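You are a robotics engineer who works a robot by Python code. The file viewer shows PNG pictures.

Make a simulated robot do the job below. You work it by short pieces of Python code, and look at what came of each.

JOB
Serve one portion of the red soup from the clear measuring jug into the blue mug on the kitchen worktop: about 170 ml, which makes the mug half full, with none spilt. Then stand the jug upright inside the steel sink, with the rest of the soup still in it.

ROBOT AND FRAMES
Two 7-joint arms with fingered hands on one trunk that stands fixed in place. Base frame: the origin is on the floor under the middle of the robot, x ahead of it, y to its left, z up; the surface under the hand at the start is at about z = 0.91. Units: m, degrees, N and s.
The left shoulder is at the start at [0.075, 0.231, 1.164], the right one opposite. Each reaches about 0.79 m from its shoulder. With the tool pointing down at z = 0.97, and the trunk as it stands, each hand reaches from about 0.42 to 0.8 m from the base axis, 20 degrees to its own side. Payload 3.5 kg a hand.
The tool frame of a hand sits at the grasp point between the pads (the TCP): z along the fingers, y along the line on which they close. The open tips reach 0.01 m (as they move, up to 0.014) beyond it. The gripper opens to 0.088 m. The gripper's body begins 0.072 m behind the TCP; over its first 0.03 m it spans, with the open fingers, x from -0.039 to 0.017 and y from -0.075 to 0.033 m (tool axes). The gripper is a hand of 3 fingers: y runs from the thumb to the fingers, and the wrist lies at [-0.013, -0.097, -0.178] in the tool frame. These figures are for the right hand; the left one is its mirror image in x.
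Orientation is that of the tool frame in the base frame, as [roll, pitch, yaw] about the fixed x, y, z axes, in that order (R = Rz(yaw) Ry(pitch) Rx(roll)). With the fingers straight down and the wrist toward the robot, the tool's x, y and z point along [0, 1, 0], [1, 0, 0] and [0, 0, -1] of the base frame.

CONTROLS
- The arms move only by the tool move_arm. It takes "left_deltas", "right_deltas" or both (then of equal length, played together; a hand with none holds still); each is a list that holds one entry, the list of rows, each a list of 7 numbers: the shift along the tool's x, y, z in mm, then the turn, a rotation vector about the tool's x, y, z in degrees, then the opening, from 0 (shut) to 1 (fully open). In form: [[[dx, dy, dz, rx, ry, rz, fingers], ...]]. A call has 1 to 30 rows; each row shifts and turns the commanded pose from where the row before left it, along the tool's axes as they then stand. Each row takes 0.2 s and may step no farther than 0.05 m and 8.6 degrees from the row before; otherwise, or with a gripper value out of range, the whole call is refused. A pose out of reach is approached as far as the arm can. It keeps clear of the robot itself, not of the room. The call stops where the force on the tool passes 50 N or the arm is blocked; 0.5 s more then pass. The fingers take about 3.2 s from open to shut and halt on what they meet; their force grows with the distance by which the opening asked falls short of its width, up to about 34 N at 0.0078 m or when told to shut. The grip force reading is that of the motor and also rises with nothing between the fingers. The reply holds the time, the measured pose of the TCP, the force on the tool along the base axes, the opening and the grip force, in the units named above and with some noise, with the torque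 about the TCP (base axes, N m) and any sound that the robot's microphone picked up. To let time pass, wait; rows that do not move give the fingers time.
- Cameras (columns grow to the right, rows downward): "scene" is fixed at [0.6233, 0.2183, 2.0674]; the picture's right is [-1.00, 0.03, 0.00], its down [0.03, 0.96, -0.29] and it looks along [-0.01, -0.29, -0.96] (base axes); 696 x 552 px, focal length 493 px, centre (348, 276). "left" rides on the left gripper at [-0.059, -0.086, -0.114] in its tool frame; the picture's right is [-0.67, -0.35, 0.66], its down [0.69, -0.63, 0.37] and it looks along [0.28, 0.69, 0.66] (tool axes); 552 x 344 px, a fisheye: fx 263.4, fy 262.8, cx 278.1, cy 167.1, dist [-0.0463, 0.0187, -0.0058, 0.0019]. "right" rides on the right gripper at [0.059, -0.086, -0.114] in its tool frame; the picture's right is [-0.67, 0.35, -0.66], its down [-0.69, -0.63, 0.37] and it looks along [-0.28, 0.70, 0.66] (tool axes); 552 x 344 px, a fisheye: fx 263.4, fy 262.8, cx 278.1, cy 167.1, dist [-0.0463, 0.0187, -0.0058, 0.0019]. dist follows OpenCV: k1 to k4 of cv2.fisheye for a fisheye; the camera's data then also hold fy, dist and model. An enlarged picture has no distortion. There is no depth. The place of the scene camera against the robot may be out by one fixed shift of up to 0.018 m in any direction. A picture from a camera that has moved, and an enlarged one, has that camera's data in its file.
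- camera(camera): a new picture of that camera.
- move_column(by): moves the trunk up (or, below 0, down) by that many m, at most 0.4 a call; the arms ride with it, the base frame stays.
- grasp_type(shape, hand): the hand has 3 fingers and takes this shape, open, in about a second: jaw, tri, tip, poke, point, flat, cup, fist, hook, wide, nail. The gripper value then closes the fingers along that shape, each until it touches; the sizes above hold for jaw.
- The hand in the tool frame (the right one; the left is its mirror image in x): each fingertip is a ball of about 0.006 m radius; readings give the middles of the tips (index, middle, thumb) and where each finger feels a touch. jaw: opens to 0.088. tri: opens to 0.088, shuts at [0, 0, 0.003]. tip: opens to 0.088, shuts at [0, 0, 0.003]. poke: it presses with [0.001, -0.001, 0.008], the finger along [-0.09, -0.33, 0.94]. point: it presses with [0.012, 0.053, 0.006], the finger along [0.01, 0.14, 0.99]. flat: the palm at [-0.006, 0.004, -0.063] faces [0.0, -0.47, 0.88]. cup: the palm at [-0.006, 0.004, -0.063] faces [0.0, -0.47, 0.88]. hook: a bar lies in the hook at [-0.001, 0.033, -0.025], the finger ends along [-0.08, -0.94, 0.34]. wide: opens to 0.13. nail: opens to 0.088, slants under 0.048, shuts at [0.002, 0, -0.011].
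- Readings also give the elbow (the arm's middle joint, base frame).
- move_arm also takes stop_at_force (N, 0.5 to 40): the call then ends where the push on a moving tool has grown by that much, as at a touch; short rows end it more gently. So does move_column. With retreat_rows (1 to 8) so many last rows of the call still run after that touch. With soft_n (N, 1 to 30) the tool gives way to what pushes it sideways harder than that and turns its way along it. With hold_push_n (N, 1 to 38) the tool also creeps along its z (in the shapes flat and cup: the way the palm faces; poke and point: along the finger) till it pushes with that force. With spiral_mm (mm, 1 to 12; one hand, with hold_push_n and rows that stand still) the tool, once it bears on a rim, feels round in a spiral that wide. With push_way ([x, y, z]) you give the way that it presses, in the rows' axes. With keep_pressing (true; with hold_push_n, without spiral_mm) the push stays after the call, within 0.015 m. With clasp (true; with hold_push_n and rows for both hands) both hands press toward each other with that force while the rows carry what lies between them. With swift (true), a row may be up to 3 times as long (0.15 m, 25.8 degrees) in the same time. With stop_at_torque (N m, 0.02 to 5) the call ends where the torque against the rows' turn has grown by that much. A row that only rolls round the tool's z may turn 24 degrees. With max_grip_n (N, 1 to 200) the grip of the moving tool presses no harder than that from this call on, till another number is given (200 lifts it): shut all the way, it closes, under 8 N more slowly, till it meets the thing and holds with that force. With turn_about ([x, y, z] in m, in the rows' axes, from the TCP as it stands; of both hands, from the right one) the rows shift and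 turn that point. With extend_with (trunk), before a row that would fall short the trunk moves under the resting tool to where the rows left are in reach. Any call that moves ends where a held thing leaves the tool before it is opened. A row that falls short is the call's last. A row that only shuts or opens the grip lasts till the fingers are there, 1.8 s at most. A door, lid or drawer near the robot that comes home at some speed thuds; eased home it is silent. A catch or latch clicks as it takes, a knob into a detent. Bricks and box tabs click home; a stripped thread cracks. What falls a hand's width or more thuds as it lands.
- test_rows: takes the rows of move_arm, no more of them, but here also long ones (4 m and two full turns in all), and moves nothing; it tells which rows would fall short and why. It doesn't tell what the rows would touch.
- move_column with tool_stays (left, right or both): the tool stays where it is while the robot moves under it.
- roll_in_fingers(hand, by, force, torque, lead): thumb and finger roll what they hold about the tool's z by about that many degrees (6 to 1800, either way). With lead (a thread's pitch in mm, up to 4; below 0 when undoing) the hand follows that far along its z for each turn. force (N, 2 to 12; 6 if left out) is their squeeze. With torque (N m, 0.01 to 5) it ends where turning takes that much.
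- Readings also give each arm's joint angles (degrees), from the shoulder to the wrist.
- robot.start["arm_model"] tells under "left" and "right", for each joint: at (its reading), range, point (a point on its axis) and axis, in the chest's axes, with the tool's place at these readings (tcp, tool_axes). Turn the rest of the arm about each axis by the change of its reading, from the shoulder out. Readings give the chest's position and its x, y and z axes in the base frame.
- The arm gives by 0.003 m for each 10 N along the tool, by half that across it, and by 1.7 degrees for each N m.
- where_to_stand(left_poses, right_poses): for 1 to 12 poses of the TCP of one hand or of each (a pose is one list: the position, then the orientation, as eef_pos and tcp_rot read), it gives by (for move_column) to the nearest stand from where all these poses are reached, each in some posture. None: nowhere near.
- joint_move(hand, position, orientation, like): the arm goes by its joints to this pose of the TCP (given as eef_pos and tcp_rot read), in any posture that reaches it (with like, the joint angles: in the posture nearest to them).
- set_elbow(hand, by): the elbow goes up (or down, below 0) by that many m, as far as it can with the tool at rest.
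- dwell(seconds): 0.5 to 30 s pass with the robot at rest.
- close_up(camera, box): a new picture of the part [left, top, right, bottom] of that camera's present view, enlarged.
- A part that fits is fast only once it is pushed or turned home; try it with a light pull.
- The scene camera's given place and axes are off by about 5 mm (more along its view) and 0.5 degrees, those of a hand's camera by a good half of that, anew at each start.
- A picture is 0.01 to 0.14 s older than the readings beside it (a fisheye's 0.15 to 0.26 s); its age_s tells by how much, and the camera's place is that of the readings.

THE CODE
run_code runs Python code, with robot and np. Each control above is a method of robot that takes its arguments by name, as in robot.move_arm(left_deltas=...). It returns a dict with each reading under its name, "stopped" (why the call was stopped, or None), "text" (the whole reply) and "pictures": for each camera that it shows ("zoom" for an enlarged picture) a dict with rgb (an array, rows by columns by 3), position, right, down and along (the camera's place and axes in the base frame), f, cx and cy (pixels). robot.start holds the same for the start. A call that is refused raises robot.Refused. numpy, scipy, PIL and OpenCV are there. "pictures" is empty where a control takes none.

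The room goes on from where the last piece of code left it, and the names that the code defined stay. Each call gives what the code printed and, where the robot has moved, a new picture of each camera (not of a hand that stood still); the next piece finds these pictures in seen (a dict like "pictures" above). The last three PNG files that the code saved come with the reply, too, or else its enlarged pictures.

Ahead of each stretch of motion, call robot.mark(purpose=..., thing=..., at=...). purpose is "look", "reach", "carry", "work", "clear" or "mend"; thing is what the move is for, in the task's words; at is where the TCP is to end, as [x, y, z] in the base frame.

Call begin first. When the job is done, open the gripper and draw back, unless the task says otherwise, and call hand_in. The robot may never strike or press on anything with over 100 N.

Request:
begin()

```text
The code runs in /workdir/runs/start0.
time_s: 0.0
left_eef_pos: [0.5275, 0.161, 1.3071]
left_tcp_rot: [-179.9, 0.0, 90.1]
left_ft_force: [-0.2, 0.0, 0.1]
left_wrist_torque: [-0.01, -0.03, 0.02]
left_finger_gap: 0.0875
left_grip_force: 0.0
left_shape: jaw
left_fingertips: [[-0.0051, 0.0487, 0.0016], [0.0093, 0.0502, 0.0033], [0.0, -0.051, 0.0006]]
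left_joint angles: [124.0, 60.7, -62.9, 82.1, 130.7, -123.5, 92.3]
left_elbow: [0.2886, 0.3682, 1.3268]
right_eef_pos: [0.4214, -0.2218, 1.2611]
right_tcp_rot: [-179.9, 0.0, 90.0]
right_ft_force: [0.9, -0.5, 0.6]
right_wrist_torque: [-0.01, -0.02, 0.0]
right_finger_gap: 0.0876
right_grip_force: 0.1
right_shape: jaw
right_fingertips: [[0.0052, 0.0494, 0.0022], [-0.0092, 0.0505, 0.0029], [-0.0002, -0.05, 0.0015]]
right_joint angles: [126.7, 85.4, -67.6, 113.6, -118.7, 116.4, -160.2]
right_elbow: [0.2004, -0.46, 1.3148]
trunk travel left (down, up): [-0.219, 0.236]
chest position: [0.0178, -0.0005, 1.1419]
chest axes: [[0.9887, 0.0004, -0.1501], [-0.0004, 1.0, 0.0004], [0.1501, -0.0003, 0.9887]]
at 0 s; pictures: scene, right, left
```

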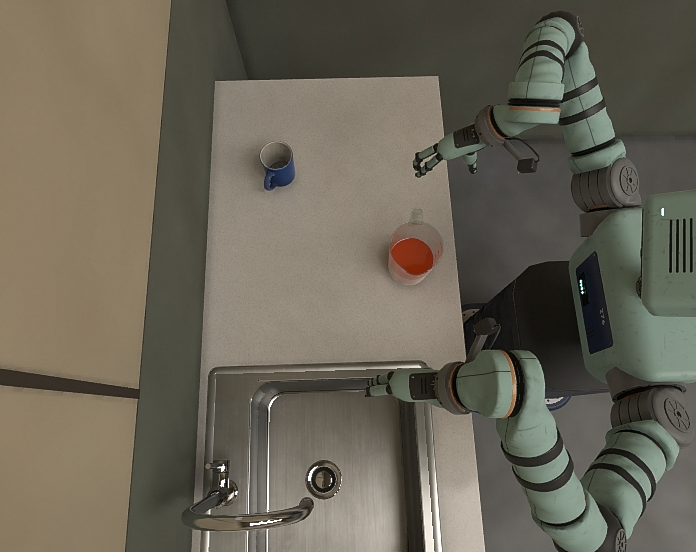

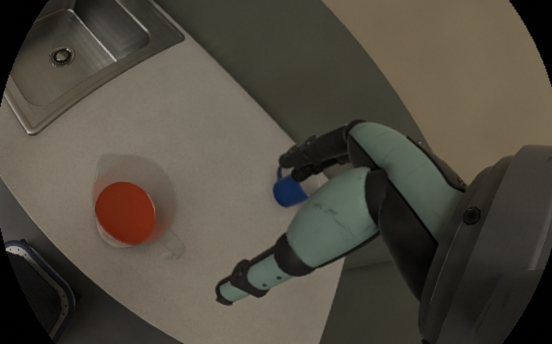

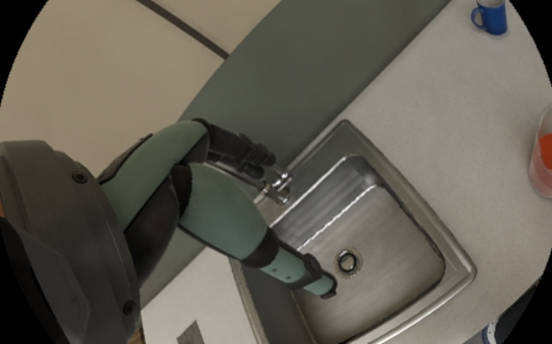

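```python
from PIL import Image
import pickle
print(robot.start.keys())
print(robot.start['arm_model'])
for k,p in robot.start['pictures'].items(): print(k,{a:b for a,b in p.items() if a!='rgb'})
Z={}
def cu(name,cam,box):
    r=robot.close_up(camera=cam,box=box)
    p=r['pictures']['zoom']; Z[name]=p
    Image.fromarray(np.asarray(p['rgb']).astype('uint8')).save(name+'.png')
    print(name,p['rgb'].shape,{a:b for a,b in p.items() if a!='rgb'})
    return p
cu('jug_s','scene',[365,195,465,295])
cu('mug_s','scene',[240,125,320,205])
cu('jug_r','right',[75,140,205,270])
```

```text
dict_keys(['stopped', 'text', 'time_s', 'left_eef_pos', 'left_tcp_rot', 'left_ft_force', 'left_wrist_torque', 'left_finger_gap', 'left_grip_force', 'left_shape', 'left_fingertips', 'left_joint angles', 'left_elbow', 'right_eef_pos', 'right_tcp_rot', 'right_ft_force', 'right_wrist_torque', 'right_finger_gap', 'right_grip_force', 'right_shape', 'right_fingertips', 'right_joint angles', 'right_elbow', 'trunk travel left (down, up)', 'chest position', 'chest axes', 'pictures', 'arm_model'])
{'left': {'at': [124.05, 60.73, -62.94, 82.1, 130.75, -123.5, 92.31], 'range': [[-66.0, 170.0], [-23.0, 147.0], [-147.0, 147.0], [2.0, 144.0], [-164.0, 164.0], [-164.0, 164.0], [-172.0, 172.0]], 'point': [[0.0364, 0.1734, 0.0008], [0.0528, 0.2316, 0.0305], [0.1069, 0.2803, 0.084], [0.2404, 0.3698, 0.2234], [0.2869, 0.3201, 0.291], [0.3514, 0.1748, 0.4029], [0.3908, 0.1748, 0.3645]], 'axis': [[0.0008, -0.9554, -0.2952], [-0.5623, -0.2445, 0.7899], [-0.5988, -0.5384, -0.5929], [0.7602, -0.1491, -0.6324], [-0.3319, 0.7476, -0.5753], [-0.9621, 0.0336, -0.2707], [-0.7162, 0.0001, 0.6979]], 'slides': [False, False, False, False, False, False, False], 'tcp': [0.4742, 0.162, 0.2418], 'tool_axes': [[-0.001, 1.0, -0.0013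], [0.9884, 0.0012, 0.152], [0.152, -0.0011, -0.9884]]}, 'right': {'at': [126.73, 85.41, -67.63, 113.65, -118.71, 116.43, -160.23], 'range': [[-66.0, 170.0], [-23.0, 147.0], [-147.0, 147.0], [2.0, 144.0], [-164.0, 164.0], [-164.0, 164.0], [-172.0, 172.0]], 'point': [[0.0364, -0.1726, 0.0009], [0.0523, -0.2306, 0.0314], [0.079, -0.3048, 0.0754], [0.1546, -0.4615, 0.1979], [0.1953, -0.3987, 0.2579], [0.2539, -0.2332, 0.3413], [0.2933, -0.2332, 0.3029]], 'axis': [[-0.0009, -0.9552, 0.2959], [0.6003, -0.2372, -0.7638], [0.2959, -0.8214, 0.4876], [-0.8379, 0.0219, 0.5453], [0.3014, 0.8515, 0.429], [0.1537, 0.8147, -0.5592], [0.7163, -0.0001, -0.6978]], 'slides': [False, False, False, False, False, False, False], 'tcp': [0.3767, -0.2205, 0.1803], 'tool_axes': [[-0.0002, 1.0, -0.0004], [0.9884, 0.0003, 0.1521], [0.1521, -0.0004, -0.9884]]}}
scene {'position': array([0.6233, 0.2183, 2.0674]), 'right': array([-0.9996,  0.0275,  0.    ]), 'down': array([ 0.0264,  0.958 , -0.2854]), 'along': array([-0.0078, -0.2853, -0.9584]), 'f': 492.8, 'cx': 348.0, 'cy': 276.0, 'age_s': 0.108}
right {'position': array([ 0.3356, -0.1622,  1.3749]), 'right': array([ 0.3508, -0.6691,  0.6553]), 'down': array([-0.6293, -0.6865, -0.3641]), 'along': array([ 0.6935, -0.2847, -0.6618]), 'f': 263.4, 'cx': 278.1, 'cy': 167.1, 'fy': 262.8, 'dist': array([-0.0463,  0.0187, -0.0058,  0.0019]), 'model': 'fisheye', 'age_s': 0.233}
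left {'position': array([0.4416, 0.1019, 1.4221]), 'right': array([-0.3476, -0.6696, -0.6564]), 'down': array([-0.6308,  0.685 , -0.3645]), 'along': array([ 0.6937,  0.2873, -0.6605]), 'f': 263.4, 'cx': 278.1, 'cy': 167.1, 'fy': 262.8, 'dist': array([-0.0463,  0.0187, -0.0058,  0.0019]), 'model': 'fisheye', 'age_s': 0.208}
jug_s (552, 696, 3) {'position': array([0.6233, 0.2183, 2.0674]), 'right': array([-0.9996,  0.0275,  0.    ]), 'down': array([ 0.0264,  0.958 , -0.2854]), 'along': array([-0.0078, -0.2853, -0.9584]), 'f': 2720.3, 'cx': -21.8, 'cy': 447.1, 'age_s': 0.108}
mug_s (552, 696, 3) {'position': array([0.6233, 0.2183, 2.0674]), 'right': array([-0.9996,  0.0275,  0.    ]), 'down': array([ 0.0264,  0.958 , -0.2854]), 'along': array([-0.0078, -0.2853, -0.9584]), 'f': 3400.3, 'cx': 817.2, 'cy': 1041.9, 'age_s': 0.108}
jug_r (552, 552, 3) {'position': array([ 0.3356, -0.1622,  1.3749]), 'right': array([ 0.3508, -0.6691,  0.6553]), 'down': array([-0.6293, -0.6865, -0.3641]), 'along': array([ 0.6935, -0.2847, -0.6618]), 'f': 680.8, 'cx': 747.2, 'cy': 132.1, 'age_s': 0.233}
at 0 s; pictures: jug_s.png, mug_s.png, jug_r.png
```

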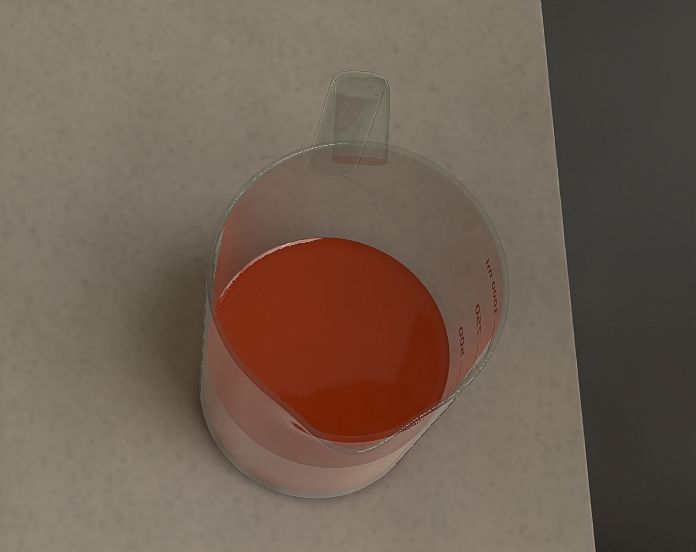

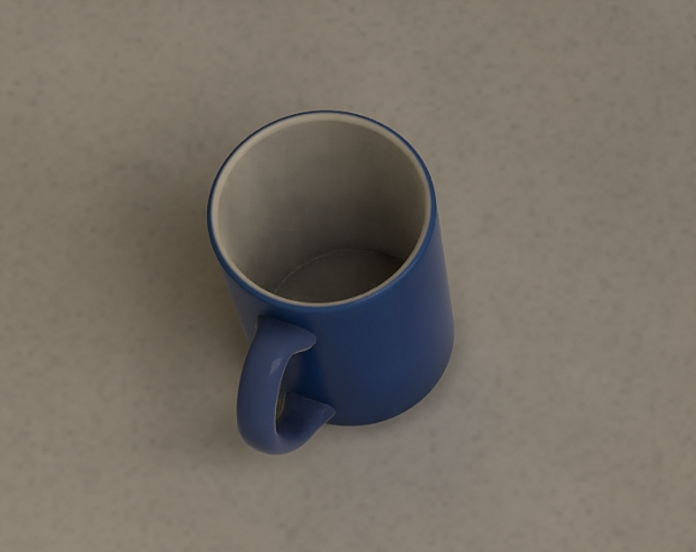

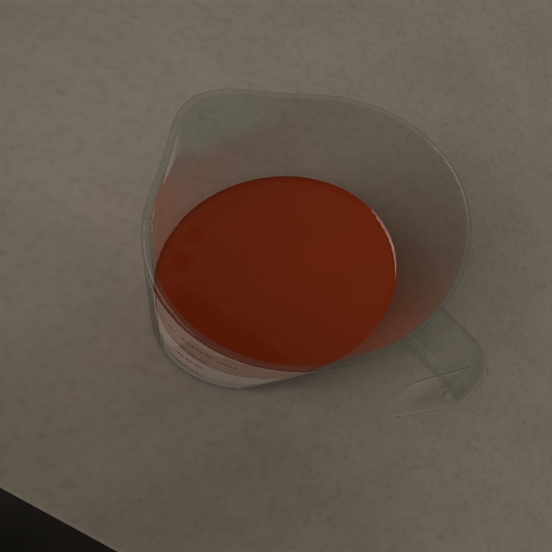

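```python
cu('jug_l','left',[490,90,552,215])
cu('mug_l','left',[455,0,525,55])
cu('hand_r','right',[140,215,200,275])
```

```text
jug_l (552, 552, 3) {'position': array([0.4416, 0.1019, 1.4221]), 'right': array([-0.3476, -0.6696, -0.6564]), 'down': array([-0.6308,  0.685 , -0.3645]), 'along': array([ 0.6937,  0.2873, -0.6605]), 'f': 222.7, 'cx': 74.2, 'cy': 477.4, 'age_s': 0.208}
mug_l (552, 552, 3) {'position': array([0.4416, 0.1019, 1.4221]), 'right': array([-0.3476, -0.6696, -0.6564]), 'down': array([-0.6308,  0.685 , -0.3645]), 'along': array([ 0.6937,  0.2873, -0.6605]), 'f': 350.3, 'cx': -199.4, 'cy': 751.1, 'age_s': 0.208}
hand_r (552, 552, 3) {'position': array([ 0.3356, -0.1622,  1.3749]), 'right': array([ 0.3508, -0.6691,  0.6553]), 'down': array([-0.6293, -0.6865, -0.3641]), 'along': array([ 0.6935, -0.2847, -0.6618]), 'f': 1707.8, 'cx': 1082.9, 'cy': -311.1, 'age_s': 0.233}
at 0 s; pictures: jug_l.png, mug_l.png, hand_r.png
```

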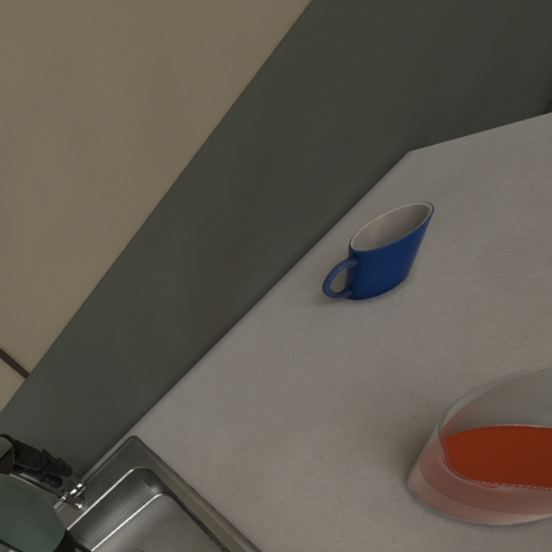

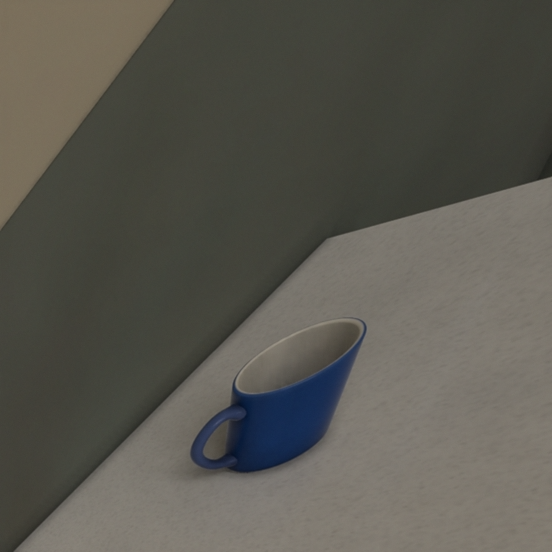

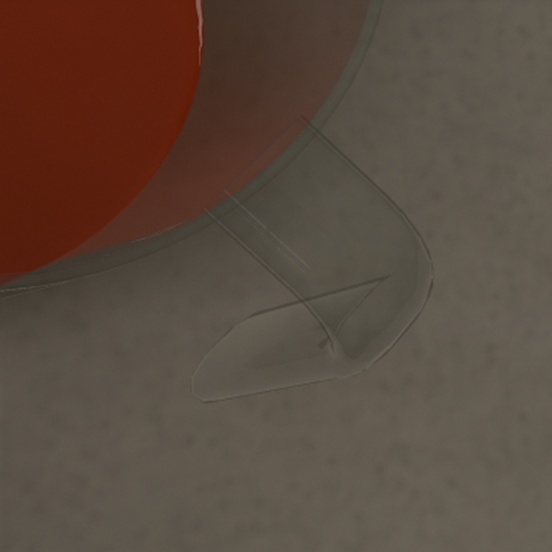

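```python
cu('sink_s','scene',[170,340,470,552])
cu('sink_l','left',[230,110,490,344])
cu('mug_r','right',[255,150,335,220])
```

```text
sink_s (552, 696, 3) {'position': array([0.6233, 0.2183, 2.0674]), 'right': array([-0.9996,  0.0275,  0.    ]), 'down': array([ 0.0264,  0.958 , -0.2854]), 'along': array([-0.0078, -0.2853, -0.9584]), 'f': 1143.3, 'cx': 413.0, 'cy': -88.3, 'age_s': 0.108}
sink_l (552, 552, 3) {'position': array([0.4416, 0.1019, 1.4221]), 'right': array([-0.3476, -0.6696, -0.6564]), 'down': array([-0.6308,  0.685 , -0.3645]), 'along': array([ 0.6937,  0.2873, -0.6605]), 'f': 328.0, 'cx': 73.8, 'cy': 125.0, 'age_s': 0.208}
mug_r (552, 552, 3) {'position': array([ 0.3356, -0.1622,  1.3749]), 'right': array([ 0.3508, -0.6691,  0.6553]), 'down': array([-0.6293, -0.6865, -0.3641]), 'along': array([ 0.6935, -0.2847, -0.6618]), 'f': 1763.6, 'cx': 157.4, 'cy': 150.6, 'age_s': 0.233}
at 0 s; pictures: sink_s.png, sink_l.png, mug_r.png
```

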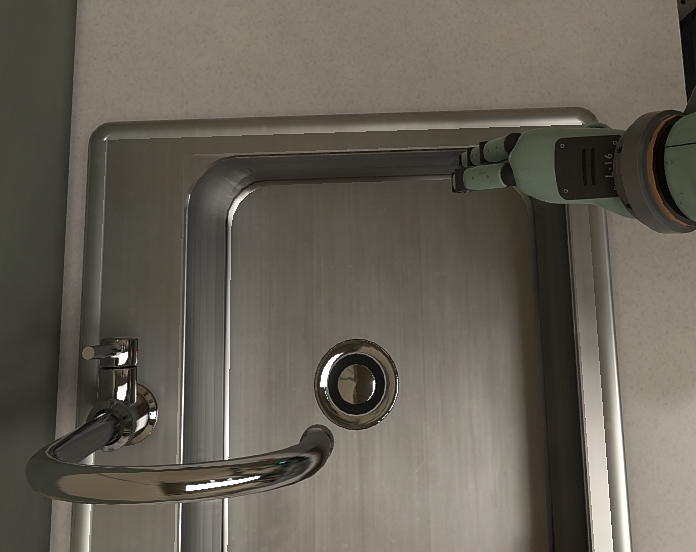

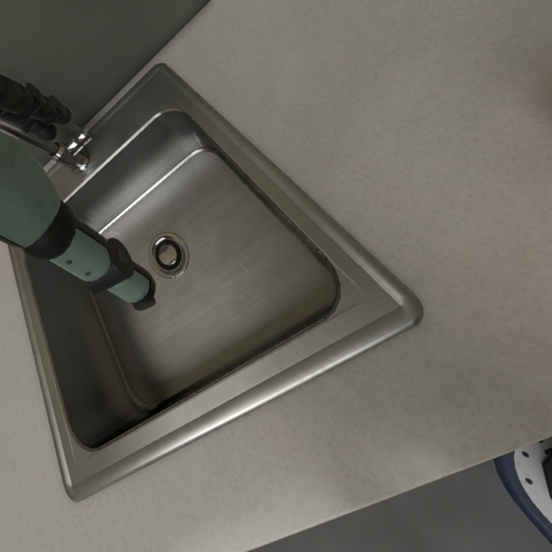

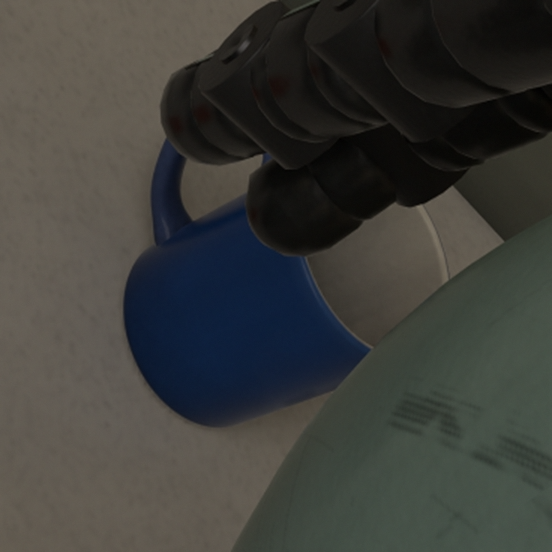

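```python
import cv2
from scipy.spatial.transform import Rotation as Rot
from scipy.optimize import least_squares
np.set_printoptions(precision=4,suppress=True,linewidth=150)
def ray(p,u,v):
    if p.get('model')=='fisheye':
        K=np.array([[p['f'],0,p['cx']],[0,p['fy'],p['cy']],[0,0,1]])
        x,y=cv2.fisheye.undistortPoints(np.array([[[u,v]]],float),K,np.array(p['dist']))[0,0]
    else:
        x=(u-p['cx'])/p['f']; y=(v-p['cy'])/p['f']
    d=p['along']+x*p['right']+y*p['down']
    return np.array(p['position']),d/np.linalg.norm(d)
def proj(p,X):
    X=np.atleast_2d(X)-p['position']
    c=np.stack([X@p['right'],X@p['down'],X@p['along']],1)
    if p.get('model')=='fisheye':
        r=np.hypot(c[:,0],c[:,1]); th=np.arctan2(r,c[:,2]); k=p['dist']
        td=th*(1+k[0]*th**2+k[1]*th**4+k[2]*th**6+k[3]*th**8)
        return np.stack([p['cx']+p['f']*td*c[:,0]/r,p['cy']+p['fy']*td*c[:,1]/r],1)
    return np.stack([p['cx']+p['f']*c[:,0]/c[:,2],p['cy']+p['f']*c[:,1]/c[:,2]],1)
def onz(p,u,v,z):
    o,d=ray(p,u,v); return o+d*(z-o[2])/d[2]
def tri(*obs):
    A=np.zeros((3,3));b=np.zeros(3);rs=[ray(*o) for o in obs]
    for o,d in rs:
        M=np.eye(3)-np.outer(d,d);A+=M;b+=M@o
    X=np.linalg.solve(A,b)
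    return X,[round(float(np.linalg.norm(np.cross(X-o,d))),4) for o,d in rs]
S0=robot.start['pictures']
print('drain',tri((Z['sink_s'],356.5,384),(Z['sink_l'],169.5,255),(S0['right'],62,56)))
print('sink corner back',tri((Z['sink_s'],94,128),(Z['sink_l'],162,63),(S0['right'],184,38)))
print('sink corner front',tri((Z['sink_s'],590,110),(Z['sink_l'],423,317),(S0['right'],30,134)))
print('counter corner',tri((S0['scene'],215,81),(Z['mug_l'],327,238)))
print('spout',tri((Z['jug_s'],358,453),(Z['jug_r'],192,96)))
print('handle top corner1',tri((Z['jug_s'],334,75),(Z['hand_r'],432,270)))
print('handle top corner2',tri((Z['jug_s'],388,78),(Z['hand_r'],355,370)))
print('handle bottom',tri((Z['jug_s'],330,177),(Z['hand_r'],205,355)))
for pt in [(440,76),(484,550),(215,81),(192,550)]: print(onz(S0['scene'],*pt,0.91))
```

```text
drain (array([0.6854, 0.3577, 0.7186]), [0.0046, 0.0023, 0.0025])
sink corner back (array([0.9398, 0.0902, 0.893 ]), [0.0039, 0.0041, 0.0054])
sink corner front (array([0.4311, 0.0908, 0.8997]), [0.0108, 0.0054, 0.0053])
counter corner (array([ 0.9726, -0.7256,  0.8843]), [0.0043, 0.0043])
spout (array([ 0.4634, -0.0792,  1.0392]), [0.0028, 0.0028])
handle top corner1 (array([ 0.459 , -0.2568,  1.0067]), [0.001, 0.001])
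handle top corner2 (array([ 0.4359, -0.2561,  1.0045]), [0.0008, 0.0008])
handle bottom (array([ 0.4475, -0.2505,  0.9044]), [0.0026, 0.0026])
[ 0.3415 -0.7006  0.91  ]
[0.3446 0.4824 0.91  ]
[ 0.9676 -0.7014  0.91  ]
[0.9583 0.4656 0.91  ]
at 0 s; pictures: none, as the robot has not moved
```

```python
def Rm(rpy): return Rot.from_euler('xyz',rpy,degrees=True).as_matrix()
st=robot.start
def draw(p,curves,name,pts=None,scale=1,gain=1.0):
    im=np.clip(np.asarray(p['rgb']).astype(float)*gain,0,255).astype('uint8').copy()
    if scale!=1: im=cv2.resize(im,None,fx=scale,fy=scale,interpolation=cv2.INTER_CUBIC)
    cols=[(0,255,0),(0,255,255),(255,255,0),(255,0,255),(255,255,255),(80,160,255)]
    for i,c in enumerate(curves):
        q=proj(p,c)*scale
        for a in q: 
            if np.all(np.abs(a)<5000): cv2.circle(im,(int(round(a[0])),int(round(a[1]))),1,cols[i%6],-1)
    if pts is not None:
        for a in proj(p,pts)*scale: cv2.drawMarker(im,(int(round(a[0])),int(round(a[1]))),(255,0,0),cv2.MARKER_CROSS,10,1)
    Image.fromarray(im).save(name+'.png')
tips={h:np.array(st[h+'_eef_pos'])+np.array(st[h+'_fingertips'])@Rm(st[h+'_tcp_rot']).T for h in ['left','right']}
cu('rt_s','scene',[400,120,490,190]); cu('lt_s','scene',[355,350,445,420])
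draw(Z['rt_s'],[],'rt_s',tips['right'],gain=1.6); draw(Z['lt_s'],[],'lt_s',tips['left'],gain=1.6)
print(proj(Z['rt_s'],tips['right']),proj(Z['lt_s'],tips['left']))
```

```text
rt_s (552, 696, 3) {'position': array([0.6233, 0.2183, 2.0674]), 'right': array([-0.9996,  0.0275,  0.    ]), 'down': array([ 0.0264,  0.958 , -0.2854]), 'along': array([-0.0078, -0.2853, -0.9584]), 'f': 3811.0, 'cx': -402.1, 'cy': 1211.7, 'age_s': 0.108}
lt_s (552, 696, 3) {'position': array([0.6233, 0.2183, 2.0674]), 'right': array([-0.9996,  0.0275,  0.    ]), 'down': array([ 0.0264,  0.958 , -0.2854]), 'along': array([-0.0078, -0.2853, -0.9584]), 'f': 3811.0, 'cx': -54.1, 'cy': -566.9, 'age_s': 0.108}
[[192.6257 407.8147]
 [183.1966 354.9267]
 [610.9618 375.1242]] [[176.8799 230.1445]
 [172.1572 305.9768]
 [686.8069 240.9565]]
at 0 s; pictures: rt_s.png, lt_s.png
```

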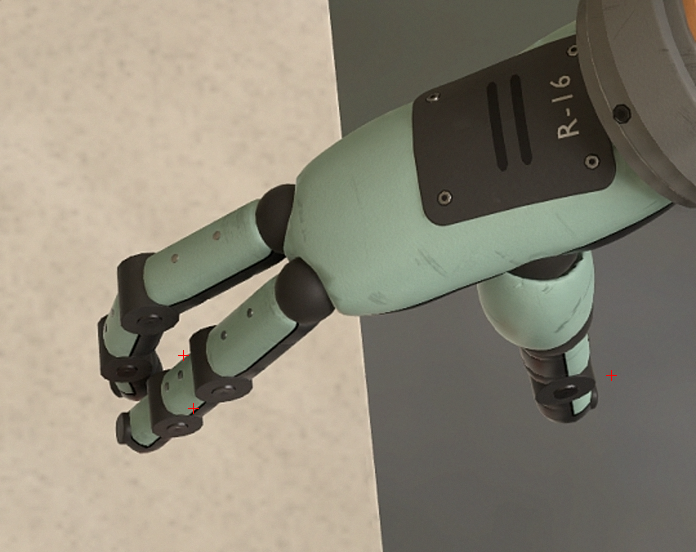

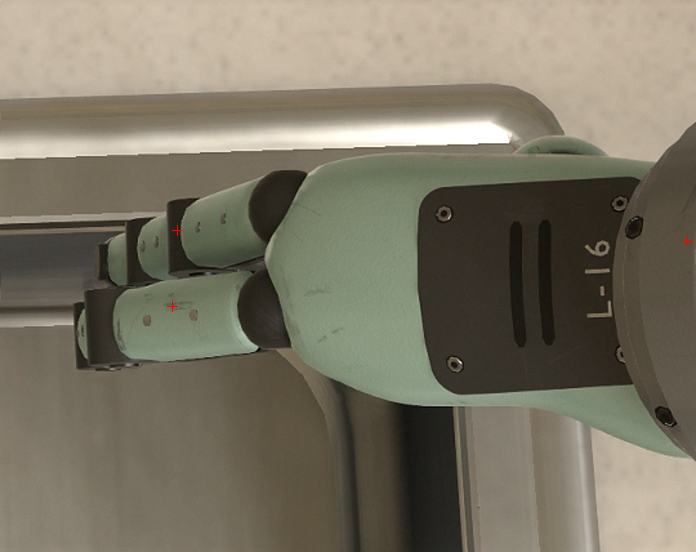

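```python
def adj(p,c):
    q=dict(p); R=Rot.from_rotvec(np.radians(c[3:6])).as_matrix()
    q['position']=np.array(p['position'])+c[:3]
    M=np.stack([p['right'],p['down'],p['along']],1); U,_,V=np.linalg.svd(M); M=R@U@V
    q['right'],q['down'],q['along']=M.T
    return q
def circ(c,r,n=200):
    a=np.linspace(0,2*np.pi,n,endpoint=False); return np.stack([c[0]+r*np.cos(a),c[1]+r*np.sin(a),np.full(n,c[2])],1)
def cres(p,pts,c,r):
    out=[]
    for u,v in pts:
        o,d=ray(p,u,v); X=o+d*(c[2]-o[2])/d[2]; e=X[:2]-c[:2]; n=np.r_[e/np.linalg.norm(e),0]
        t=np.array([-n[1],n[0],0]); m=np.cross(d,t); m/=np.linalg.norm(m)
        out.append((np.linalg.norm(e)-r)*abs(m@n))
    return np.array(out)
Z.update({'S_s':S0['scene'],'S_r':S0['right'],'S_l':S0['left']})
circs={
'rim':[('jug_s',[(206,283),(215,232),(240,187),(280,155),(345,140),(400,147),(450,173),(490,220),(509,285),(500,345)]),
       ('jug_r',[(142,228),(147,270),(300,372),(380,355),(430,322),(460,275),(472,225),(462,180),(430,137),(380,108)])],
'liq':[('jug_s',[(217,305),(250,263),(325,238),(400,261),(437,305),(450,355),(443,395),(335,468),(270,448)]),
       ('jug_r',[(155,275),(175,228),(220,191),(285,176),(350,191),(385,225),(397,270),(385,320),(350,357)])],
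'base':[('jug_s',[(201,392),(212,440),(250,481),(312,499),(360,489),(395,464)]),('jug_r',[(163,348),(190,376),(240,389)])],
'mrim':[('mug_s',[(207,215),(240,143),(325,110),(405,139),(437,205),(405,280),(322,313),(240,284)]),('mug_l',[(233,386),(367,327),(352,318),(300,329),(262,351),(255,396),(300,384),(345,356)]),('mug_r',[(305,270),(330,316),(365,347),(449,265),(430,215)])],
'mbase':[('mug_s',[(454,345),(440,385),(400,416),(350,426)]),('mug_r',[(124,310),(140,370),(175,412),(215,427)]),('mug_l',[(245,472),(285,463),(318,443)])]}
ptsobs={'drain':[('sink_s',356.5,384),('sink_l',169.5,255),('S_r',62,56)],
'cc':[('S_s',215,81),('mug_l',327,238)],
'spout':[('jug_s',358,454),('jug_r',192,96)]}
known=[('rt_s',(147,428),tips['right'][0]),('rt_s',(137,374),tips['right'][1]),('rt_s',(564,397),tips['right'][2])]
x0=np.r_[np.zeros(18),[.45,-.15,1.04,.057],[.45,-.15,.96,.05],[.45,-.15,.9,.048],[.78,-.37,1.0,.04],[.78,-.37,.9,.04],[.68,.357,.72],[.97,-.72,.9],[.46,-.08,1.04]]
def res(x):
    cam={'s':x[:6],'r':x[6:12],'l':x[12:18]}; P={k:adj(Z[k],cam[k[-1]]) for k in Z if k[-2:] in('_s','_r','_l')}
    r=[x[:3]/0.011,x[3:6]/0.4,x[6:9]/0.003,x[9:12]/0.3,x[12:15]/0.003,x[15:18]/0.3]
    C={}
    for i,(k,obs) in enumerate(circs.items()):
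        c=x[18+4*i:22+4*i]; C[k]=c
        for n,pts in obs: r.append(cres(P[n],pts,c[:3],c[3])/0.001)
    X={}
    for i,(k,obs) in enumerate(ptsobs.items()):
        X[k]=x[38+3*i:41+3*i]
        for n,u,v in obs:
            o,d=ray(P[n],u,v); r.append(np.cross(X[k]-o,d)/0.002)
    for n,uv,Xk in known:
        o,d=ray(P[n],*uv); r.append(np.cross(Xk-o,d)/0.001)
    r+= [(C['rim'][:2]-C['liq'][:2])/0.0005,(C['rim'][:2]-C['base'][:2])/0.0005,(C['mrim'][:2]-C['mbase'][:2])/0.0005,[(C['base'][2]-C['mbase'][2])/0.003,(X['cc'][2]-C['base'][2])/0.003]]
    return np.concatenate(r)
sol=least_squares(res,x0,loss='soft_l1'); x=sol.x
print(sol.cost,x[:18].reshape(3,6)); print(dict(zip(circs,x[18:38].reshape(5,4)))); print(x[38:].reshape(3,3))
CAM={'s':x[:6].copy(),'r':x[6:12].copy(),'l':x[12:18].copy()}
A={k:adj(Z[k],CAM[k[-1]]) for k in Z}
CC=dict(zip(circs,x[18:38].reshape(5,4)))
cs=[circ(c[:3],c[3],90) for c in CC.values()]
draw(A['jug_s'],cs,'a',gain=1.5); draw(A['jug_r'],cs,'b',gain=1.5); draw(A['mug_s'],cs,'c',gain=1.5)
```

```text
10.591850661738077 [[-0.0051 -0.0049  0.0018  0.0675  0.3528 -0.0863]
 [ 0.0005 -0.0022 -0.0001  0.3447  0.019  -0.0309]
 [-0.0015 -0.0005  0.0018 -0.2098 -0.0225 -0.0121]]
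{'rim': array([ 0.4503, -0.153 ,  1.0524,  0.0601]), 'liq': array([ 0.4502, -0.1532,  0.9639,  0.052 ]), 'base': array([ 0.4505, -0.1532,  0.9065,  0.0502]), 'mrim': array([ 0.7679, -0.4131,  1.0023,  0.0401]), 'mbase': array([ 0.7678, -0.4133,  0.9092,  0.0374])}
[[ 0.6758  0.3493  0.7369]
 [ 0.9541 -0.7077  0.9058]
 [ 0.4559 -0.081   1.0542]]
at 0 s; pictures: a.png, b.png, c.png
```

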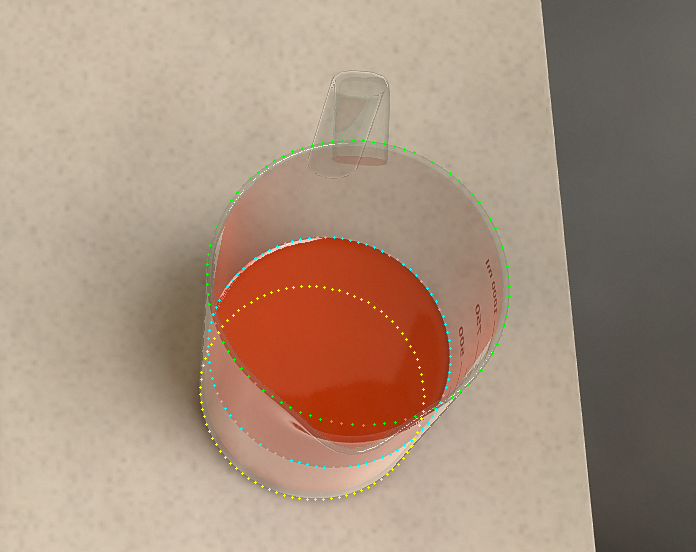

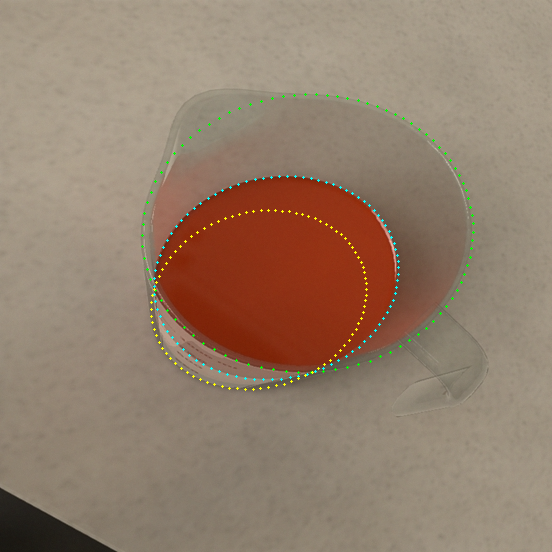

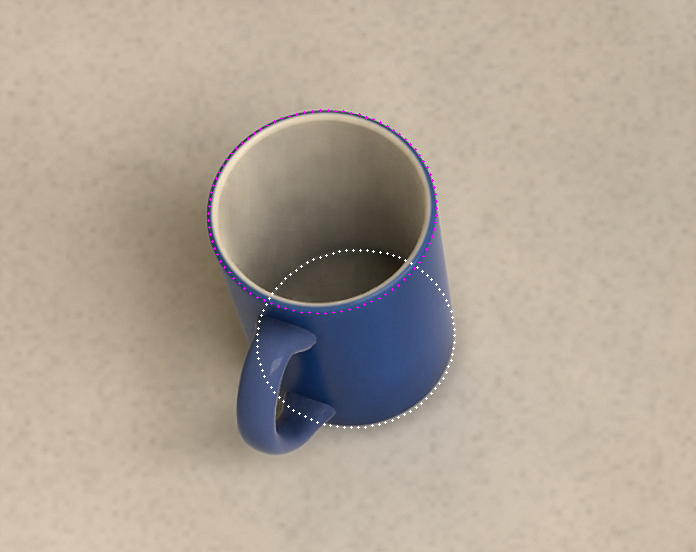

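```python
def enh(p,name,lo=1,hi=99):
    im=np.asarray(p['rgb']).astype(float); g=im.mean(2); a,b=np.percentile(g,[lo,hi])
    Image.fromarray(np.clip((im-a)/(b-a)*220+15,0,255).astype('uint8')).save(name+'.png')
cu('hand_s','scene',[400,200,432,234]); A['hand_s']=adj(Z['hand_s'],CAM['s'])
enh(Z['hand_s'],'hand_s'); enh(Z['hand_r'],'hand_r',20,99)
print('handle top corner1',tri((A['jug_s'],334,77),(A['hand_r'],432,270)))
print('handle top corner2',tri((A['jug_s'],388,80),(A['hand_r'],355,370)))
print('handle bottom',tri((A['jug_s'],330,177),(A['hand_r'],205,355)))
print('handle root',tri((A['jug_s'],387,162),(A['hand_r'],206,210)),tri((A['jug_s'],333,158),(A['hand_r'],302,118)))
print('sink rim')
for pt in [(250,155),(450,149),(188,205),(181,450),(568,205),(590,545),(200,175)]: print(onz(A['sink_s'],*pt,0.908))
print('floor')
for pt in [(260,181),(450,176),(232,215),(227,450),(535,230),(552,545)]: print(onz(A['sink_s'],*pt,0.74))
print('left cam rim')
for pt in [(160,113),(185,112),(335,275),(335,310),(100,447),(75,440),(28,260)]: print(onz(A['sink_l'],*pt,0.908))
print('tap base',onz(A['sink_s'],130,412,0.91))
for z in [1.1,1.15,1.2,1.25]: print(onz(A['sink_s'],317,440,z),onz(A['sink_s'],170,485,z+.08))
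```

```text
hand_s (552, 696, 3) {'position': array([0.6233, 0.2183, 2.0674]), 'right': array([-0.9996,  0.0275,  0.    ]), 'down': array([ 0.0264,  0.958 , -0.2854]), 'along': array([-0.0078, -0.2853, -0.9584]), 'f': 7884.8, 'cx': -740.0, 'cy': 1220.0, 'age_s': 0.108}
handle top corner1 (array([ 0.4505, -0.2498,  1.0316]), [0.0004, 0.0004])
handle top corner2 (array([ 0.4283, -0.2485,  1.0316]), [0.0001, 0.0001])
handle bottom (array([ 0.4395, -0.2431,  0.9359]), [0.0014, 0.0014])
handle root (array([ 0.4328, -0.2079,  1.0405]), [0.0002, 0.0002]) (array([ 0.4548, -0.2104,  1.0407]), [0.0, 0.0])
sink rim
[0.7706 0.1174 0.908 ]
[0.5713 0.1172 0.908 ]
[0.8309 0.164  0.908 ]
[0.8315 0.3845 0.908 ]
[0.4571 0.1747 0.908 ]
[0.4573 0.475  0.908 ]
[0.8198 0.1355 0.908 ]
floor
[0.781  0.1328 0.74  ]
[0.5656 0.1334 0.74  ]
[0.8121 0.1691 0.74  ]
[0.8135 0.4108 0.74  ]
[0.4726 0.1952 0.74  ]
[0.4737 0.5116 0.74  ]
left cam rim
[0.8339 0.1537 0.908 ]
[0.7972 0.1191 0.908 ]
[0.4893 0.1252 0.908 ]
[0.463  0.1516 0.908 ]
[0.4628 0.5348 0.908 ]
[0.4843 0.578  0.908 ]
[0.7857 0.5736 0.908 ]
tap base [0.8796 0.3503 0.91  ]
[0.6909 0.3523 1.1   ] [0.7886 0.3669 1.18  ]
[0.6871 0.3451 1.15  ] [0.779  0.3582 1.23  ]
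[0.6834 0.338  1.2   ] [0.7694 0.3496 1.28  ]
[0.6796 0.3308 1.25  ] [0.7599 0.341  1.33  ]
at 0 s; pictures: hand_s.png, hand_r.png
```

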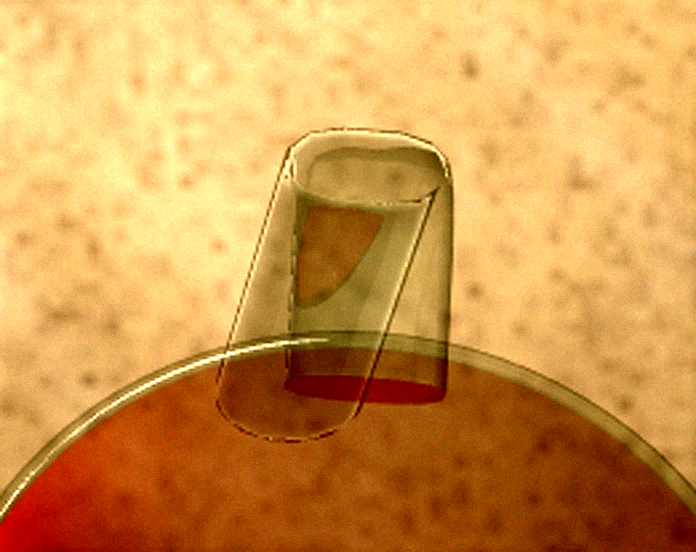

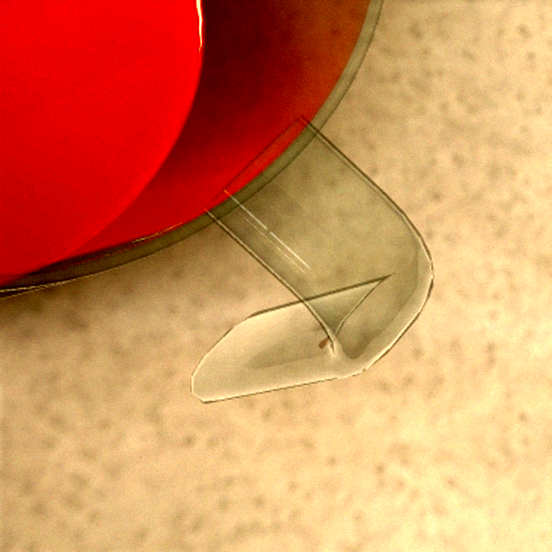

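```python
WR=np.array([-0.013,-0.097,-0.178])
def pose(p,R): return list(map(float,p))+list(map(float,Rot.from_matrix(R).as_euler('xyz',degrees=True)))
def Rz(a): return Rot.from_euler('z',a,degrees=True).as_matrix()
def Ry(a): return Rot.from_euler('y',a,degrees=True).as_matrix()
def Rx(a): return Rot.from_euler('x',a,degrees=True).as_matrix()
Rdown=np.array([[0,1,0],[1,0,0],[0,0,-1.]]).T
import time
t=time.time()
R=Rz(-15)@Ry(-30)@Rdown
r=robot.where_to_stand(right_poses=[pose(np.array([0.6,-0.38,1.3])-R@WR,R)]); print(r, time.time()-t)
for z in [0.9,1.0,1.1,1.2,1.3,1.4]:
    lo,hi=0.5,0.9;by=None
    for i in range(6):
        m=(lo+hi)/2
        r=robot.where_to_stand(right_poses=[pose(np.array([m,-0.38,z])-R@WR,R)])
        if r.get('by') is not None: lo=m;by=r['by']
        else: hi=m
    print(z,lo,by)
```

```text
{'stopped': None, 'text': 'by: None', 'by': None, 'pictures': {}} 0.09196662902832031
0.9 0.7124999999999999 -0.2
1.0 0.7062499999999999 -0.2
1.1 0.6812499999999999 -0.2
1.2 0.6375 -0.1
1.3 0.59375 0.0
1.4 0.5625 0.1
at 0 s; pictures: scene
```

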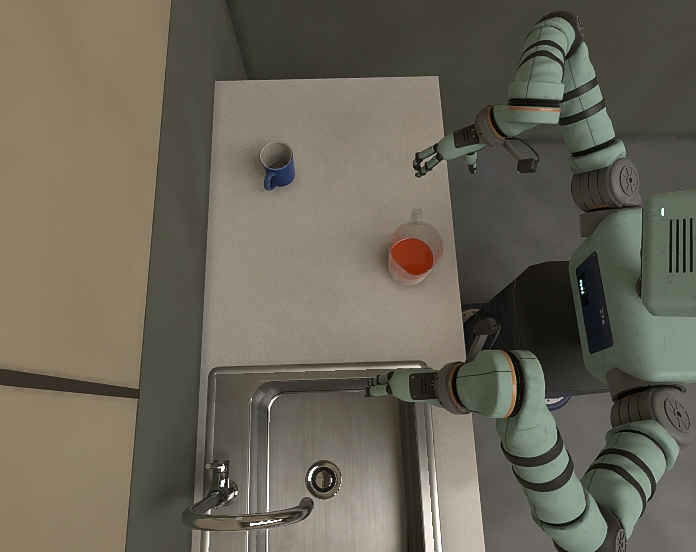

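```python
robot.mark(purpose="reach",thing="clear measuring jug",at=[0.452,-0.153,0.98])
r=robot.grasp_type(shape='wide',hand='right'); print(r['text']); last=r
cu('rw_s','scene',[398,115,498,190]); cu('rw_r','right',[160,80,440,344])
def tipsw(r,h): return np.array(r[h+'_eef_pos'])+np.array(r[h+'_fingertips'])@Rm(r[h+'_tcp_rot']).T
for k in ['rw_s','rw_r']:
    A[k]=adj(Z[k],CAM[k[-1]]); draw(A[k],[],k,tipsw(r,'right'),gain=1.8)
```

```text
time_s: 0.9
left_eef_pos: [0.5276, 0.1609, 1.3073]
left_tcp_rot: [-179.9, 0.0, 90.1]
left_ft_force: [0.4, 0.0, -0.7]
left_wrist_torque: [0.01, 0.01, 0.0]
left_finger_gap: 0.0875
left_grip_force: 0.0
left_shape: jaw
left_fingertips: [[-0.0051, 0.0487, 0.0016], [0.0093, 0.0502, 0.0033], [0.0, -0.051, 0.0006]]
left_joint angles: [124.1, 60.7, -63.0, 82.0, 130.8, -123.6, 92.3]
left_elbow: [0.2861, 0.371, 1.3281]
right_eef_pos: [0.4211, -0.2217, 1.2612]
right_tcp_rot: [-179.9, 0.0, 90.0]
right_ft_force: [-0.2, 0.0, -0.3]
right_wrist_torque: [0.0, -0.02, -0.03]
right_finger_gap: 0.1271
right_grip_force: 0.0
right_shape: wide
right_fingertips: [[0.005, 0.0703, -0.0127], [-0.0095, 0.0688, -0.0103], [-0.0013, -0.0704, -0.0121]]
right_joint angles: [126.7, 85.4, -67.6, 113.6, -118.7, 116.5, -160.2]
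right_elbow: [0.2004, -0.46, 1.3148]
trunk travel left (down, up): [-0.219, 0.236]
chest position: [0.0178, -0.0005, 1.1419]
chest axes: [[0.9887, 0.0, -0.1501], [0.0, 1.0, 0.0004], [0.1501, -0.0004, 0.9887]]
rw_s (552, 696, 3) {'position': array([0.6233, 0.2183, 2.0674]), 'right': array([-0.9996,  0.0275,  0.    ]), 'down': array([ 0.0264,  0.958 , -0.2854]), 'along': array([-0.0078, -0.2853, -0.9584]), 'f': 3429.9, 'cx': -348.0, 'cy': 1135.6, 'age_s': 0.11}
rw_r (552, 552, 3) {'position': array([ 0.3354, -0.1622,  1.3751]), 'right': array([ 0.3514, -0.6693,  0.6548]), 'down': array([-0.6296, -0.6864, -0.3638]), 'along': array([ 0.6929, -0.2844, -0.6625]), 'f': 361.8, 'cx': 218.7, 'cy': 167.5, 'age_s': 0.235}
at 1 s; pictures: scene, right, rw_s.png, rw_r.png
```

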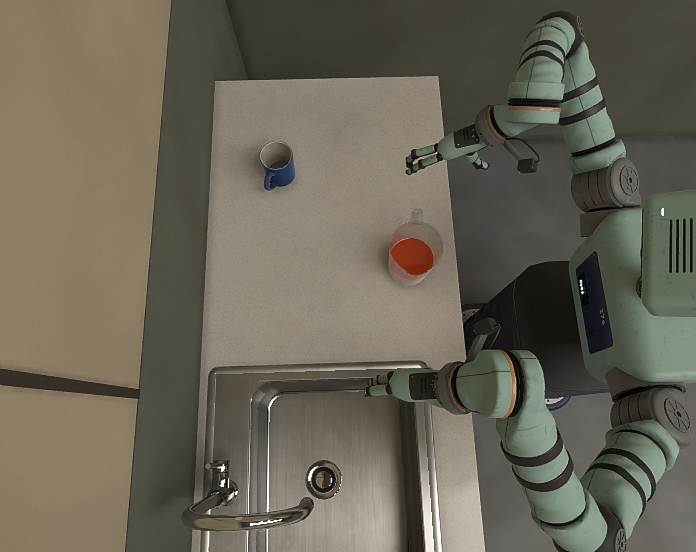

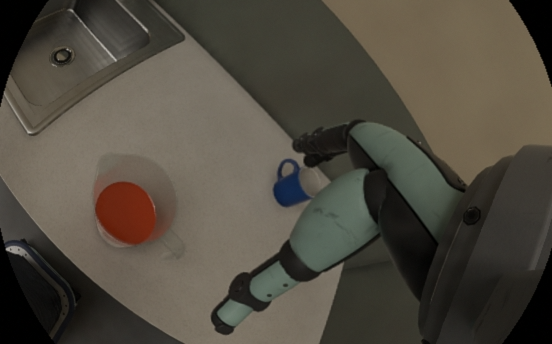

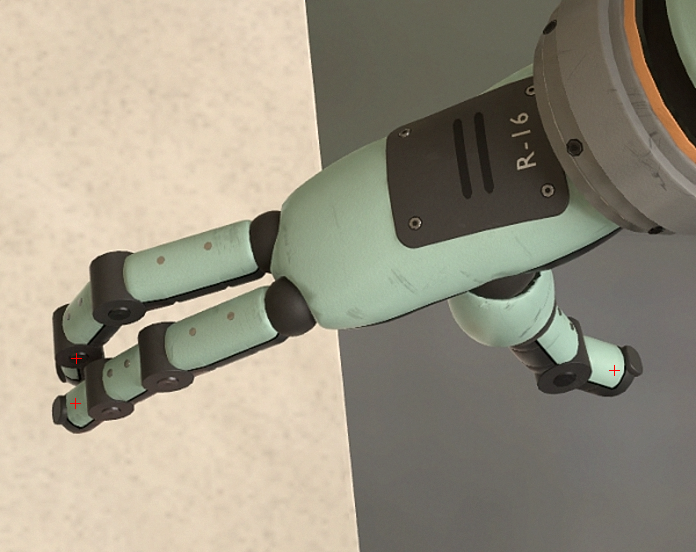

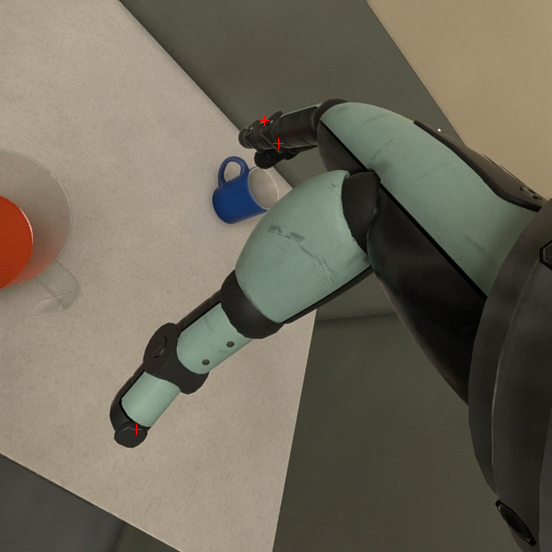

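```python
def totool(r,h,X): return (np.array(X)-np.array(r[h+'_eef_pos']))@Rm(r[h+'_tcp_rot'])
def onx(p,u,v,xx,r,h='right'):
    o,d=ray(p,u,v); R=Rm(r[h+'_tcp_rot']); o=totool(r,h,o); d=d@R
    return o+d*(xx-o[0])/d[0]
print('wide')
for n,a,b in [('thumb tip',(617,372),(129,422)),('thumb IP',(563,362),(177,358)),('thumb MCP',(527,322),(250,305))]:
    X,e=tri((A['rw_s'],*a),(A['rw_r'],*b)); print(n,totool(last,'right',X),e,onx(A['rw_r'],*b,0,last))
print('thumb base',[onx(A['rw_r'],355,210,xx,last) for xx in (0,0.01,0.02)])
for n,a,xx in [('idx tip',(75,412),.005),('DIP',(110,388),.006),('PIP',(167,357),.008),('MCP',(295,305),.01)]: print(n,onx(A['rw_s'],*a,xx,last))
for n,a,xx in [('mid DIP',(80,335),-.0095),('PIP',(119,288),-.0095),('MCP',(280,240),-.0095)]: print(n,onx(A['rw_s'],*a,xx,last))
print('jaw')
for n,a,b in [('thumb tip',(566,397),(226,292)),('thumb IP',(562,372),(252,277)),('thumb MCP',(545,320),(296,259))]:
    X,e=tri((A['rt_s'],*a),(A['S_r'],*b)); print(n,totool(st,'right',X),e,onx(A['S_r'],*b,0,st))
for n,a,xx in [('idx tip',(143,428),.005),('DIP',(175,402),.006),('PIP',(221,365),.008),('MCP',(305,288),.01)]: print(n,onx(A['rt_s'],*a,xx,st))
for n,a,xx in [('mid tip',(135,374),-.0095),('mid DIP',(127,346),-.0095),('PIP',(148,295),-.0095),('MCP',(288,217),-.0095)]: print(n,onx(A['rt_s'],*a,xx,st))
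cu('lj_l','left',[140,100,360,320]); A['lj_l']=adj(Z['lj_l'],CAM['l']); draw(A['lj_l'],[],'lj_l',tipsw(last,'left'),gain=2.2)
cu('rf_r','right',[285,110,375,185]); A['rf_r']=adj(Z['rf_r'],CAM['r']); draw(A['rf_r'],[],'rf_r',tipsw(last,'right'),gain=2.5)
```

```text
wide
thumb tip [ 0.0017 -0.0703 -0.0143] [0.001, 0.001] [ 0.     -0.0696 -0.0092]
thumb IP [ 0.0022 -0.054  -0.0228] [0.0002, 0.0002] [ 0.     -0.0527 -0.0188]
thumb MCP [ 0.0014 -0.0398 -0.0433] [0.0004, 0.0004] [ 0.     -0.039  -0.0422]
thumb base [array([ 0.    , -0.0153, -0.0707]), array([ 0.01  , -0.0276, -0.0782]), array([ 0.02  , -0.0398, -0.0857])]
idx tip [ 0.005   0.0697 -0.0081]
DIP [ 0.006   0.0625 -0.0222]
PIP [ 0.008   0.0508 -0.041 ]
MCP [ 0.01    0.0239 -0.0684]
mid DIP [-0.0095  0.0692 -0.022 ]
PIP [-0.0095  0.0622 -0.0449]
MCP [-0.0095  0.0255 -0.0658]
jaw
thumb tip [-0.0017 -0.0516  0.0057] [0.0002, 0.0002] [ 0.     -0.0525  0.0026]
thumb IP [ 0.0021 -0.045  -0.0159] [0.0008, 0.0008] [ 0.     -0.044  -0.0138]
thumb MCP [ 0.0001 -0.0362 -0.0374] [0.0013, 0.0013] [ 0.     -0.0372 -0.0392]
idx tip [0.005  0.0502 0.0028]
DIP [ 0.006   0.0448 -0.0114]
PIP [ 0.008   0.0376 -0.032 ]
MCP [ 0.01    0.0253 -0.0688]
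mid tip [-0.0095  0.0511  0.0032]
mid DIP [-0.0095  0.0548 -0.0103]
PIP [-0.0095  0.0532 -0.0334]
MCP [-0.0095  0.0269 -0.0656]
lj_l (552, 552, 3) {'position': array([0.4418, 0.1017, 1.4223]), 'right': array([-0.3484, -0.6693, -0.6563]), 'down': array([-0.6311,  0.6852, -0.3637]), 'along': array([ 0.6931,  0.2874, -0.6611]), 'f': 517.8, 'cx': 358.0, 'cy': 153.3, 'age_s': 0.21}
rf_r (552, 552, 3) {'position': array([ 0.3354, -0.1622,  1.3751]), 'right': array([ 0.3514, -0.6693,  0.6548]), 'down': array([-0.6296, -0.6864, -0.3638]), 'along': array([ 0.6929, -0.2844, -0.6625]), 'f': 1493.2, 'cx': -39.1, 'cy': 396.3, 'age_s': 0.235}
at 1 s; pictures: lj_l.png, rf_r.png
```

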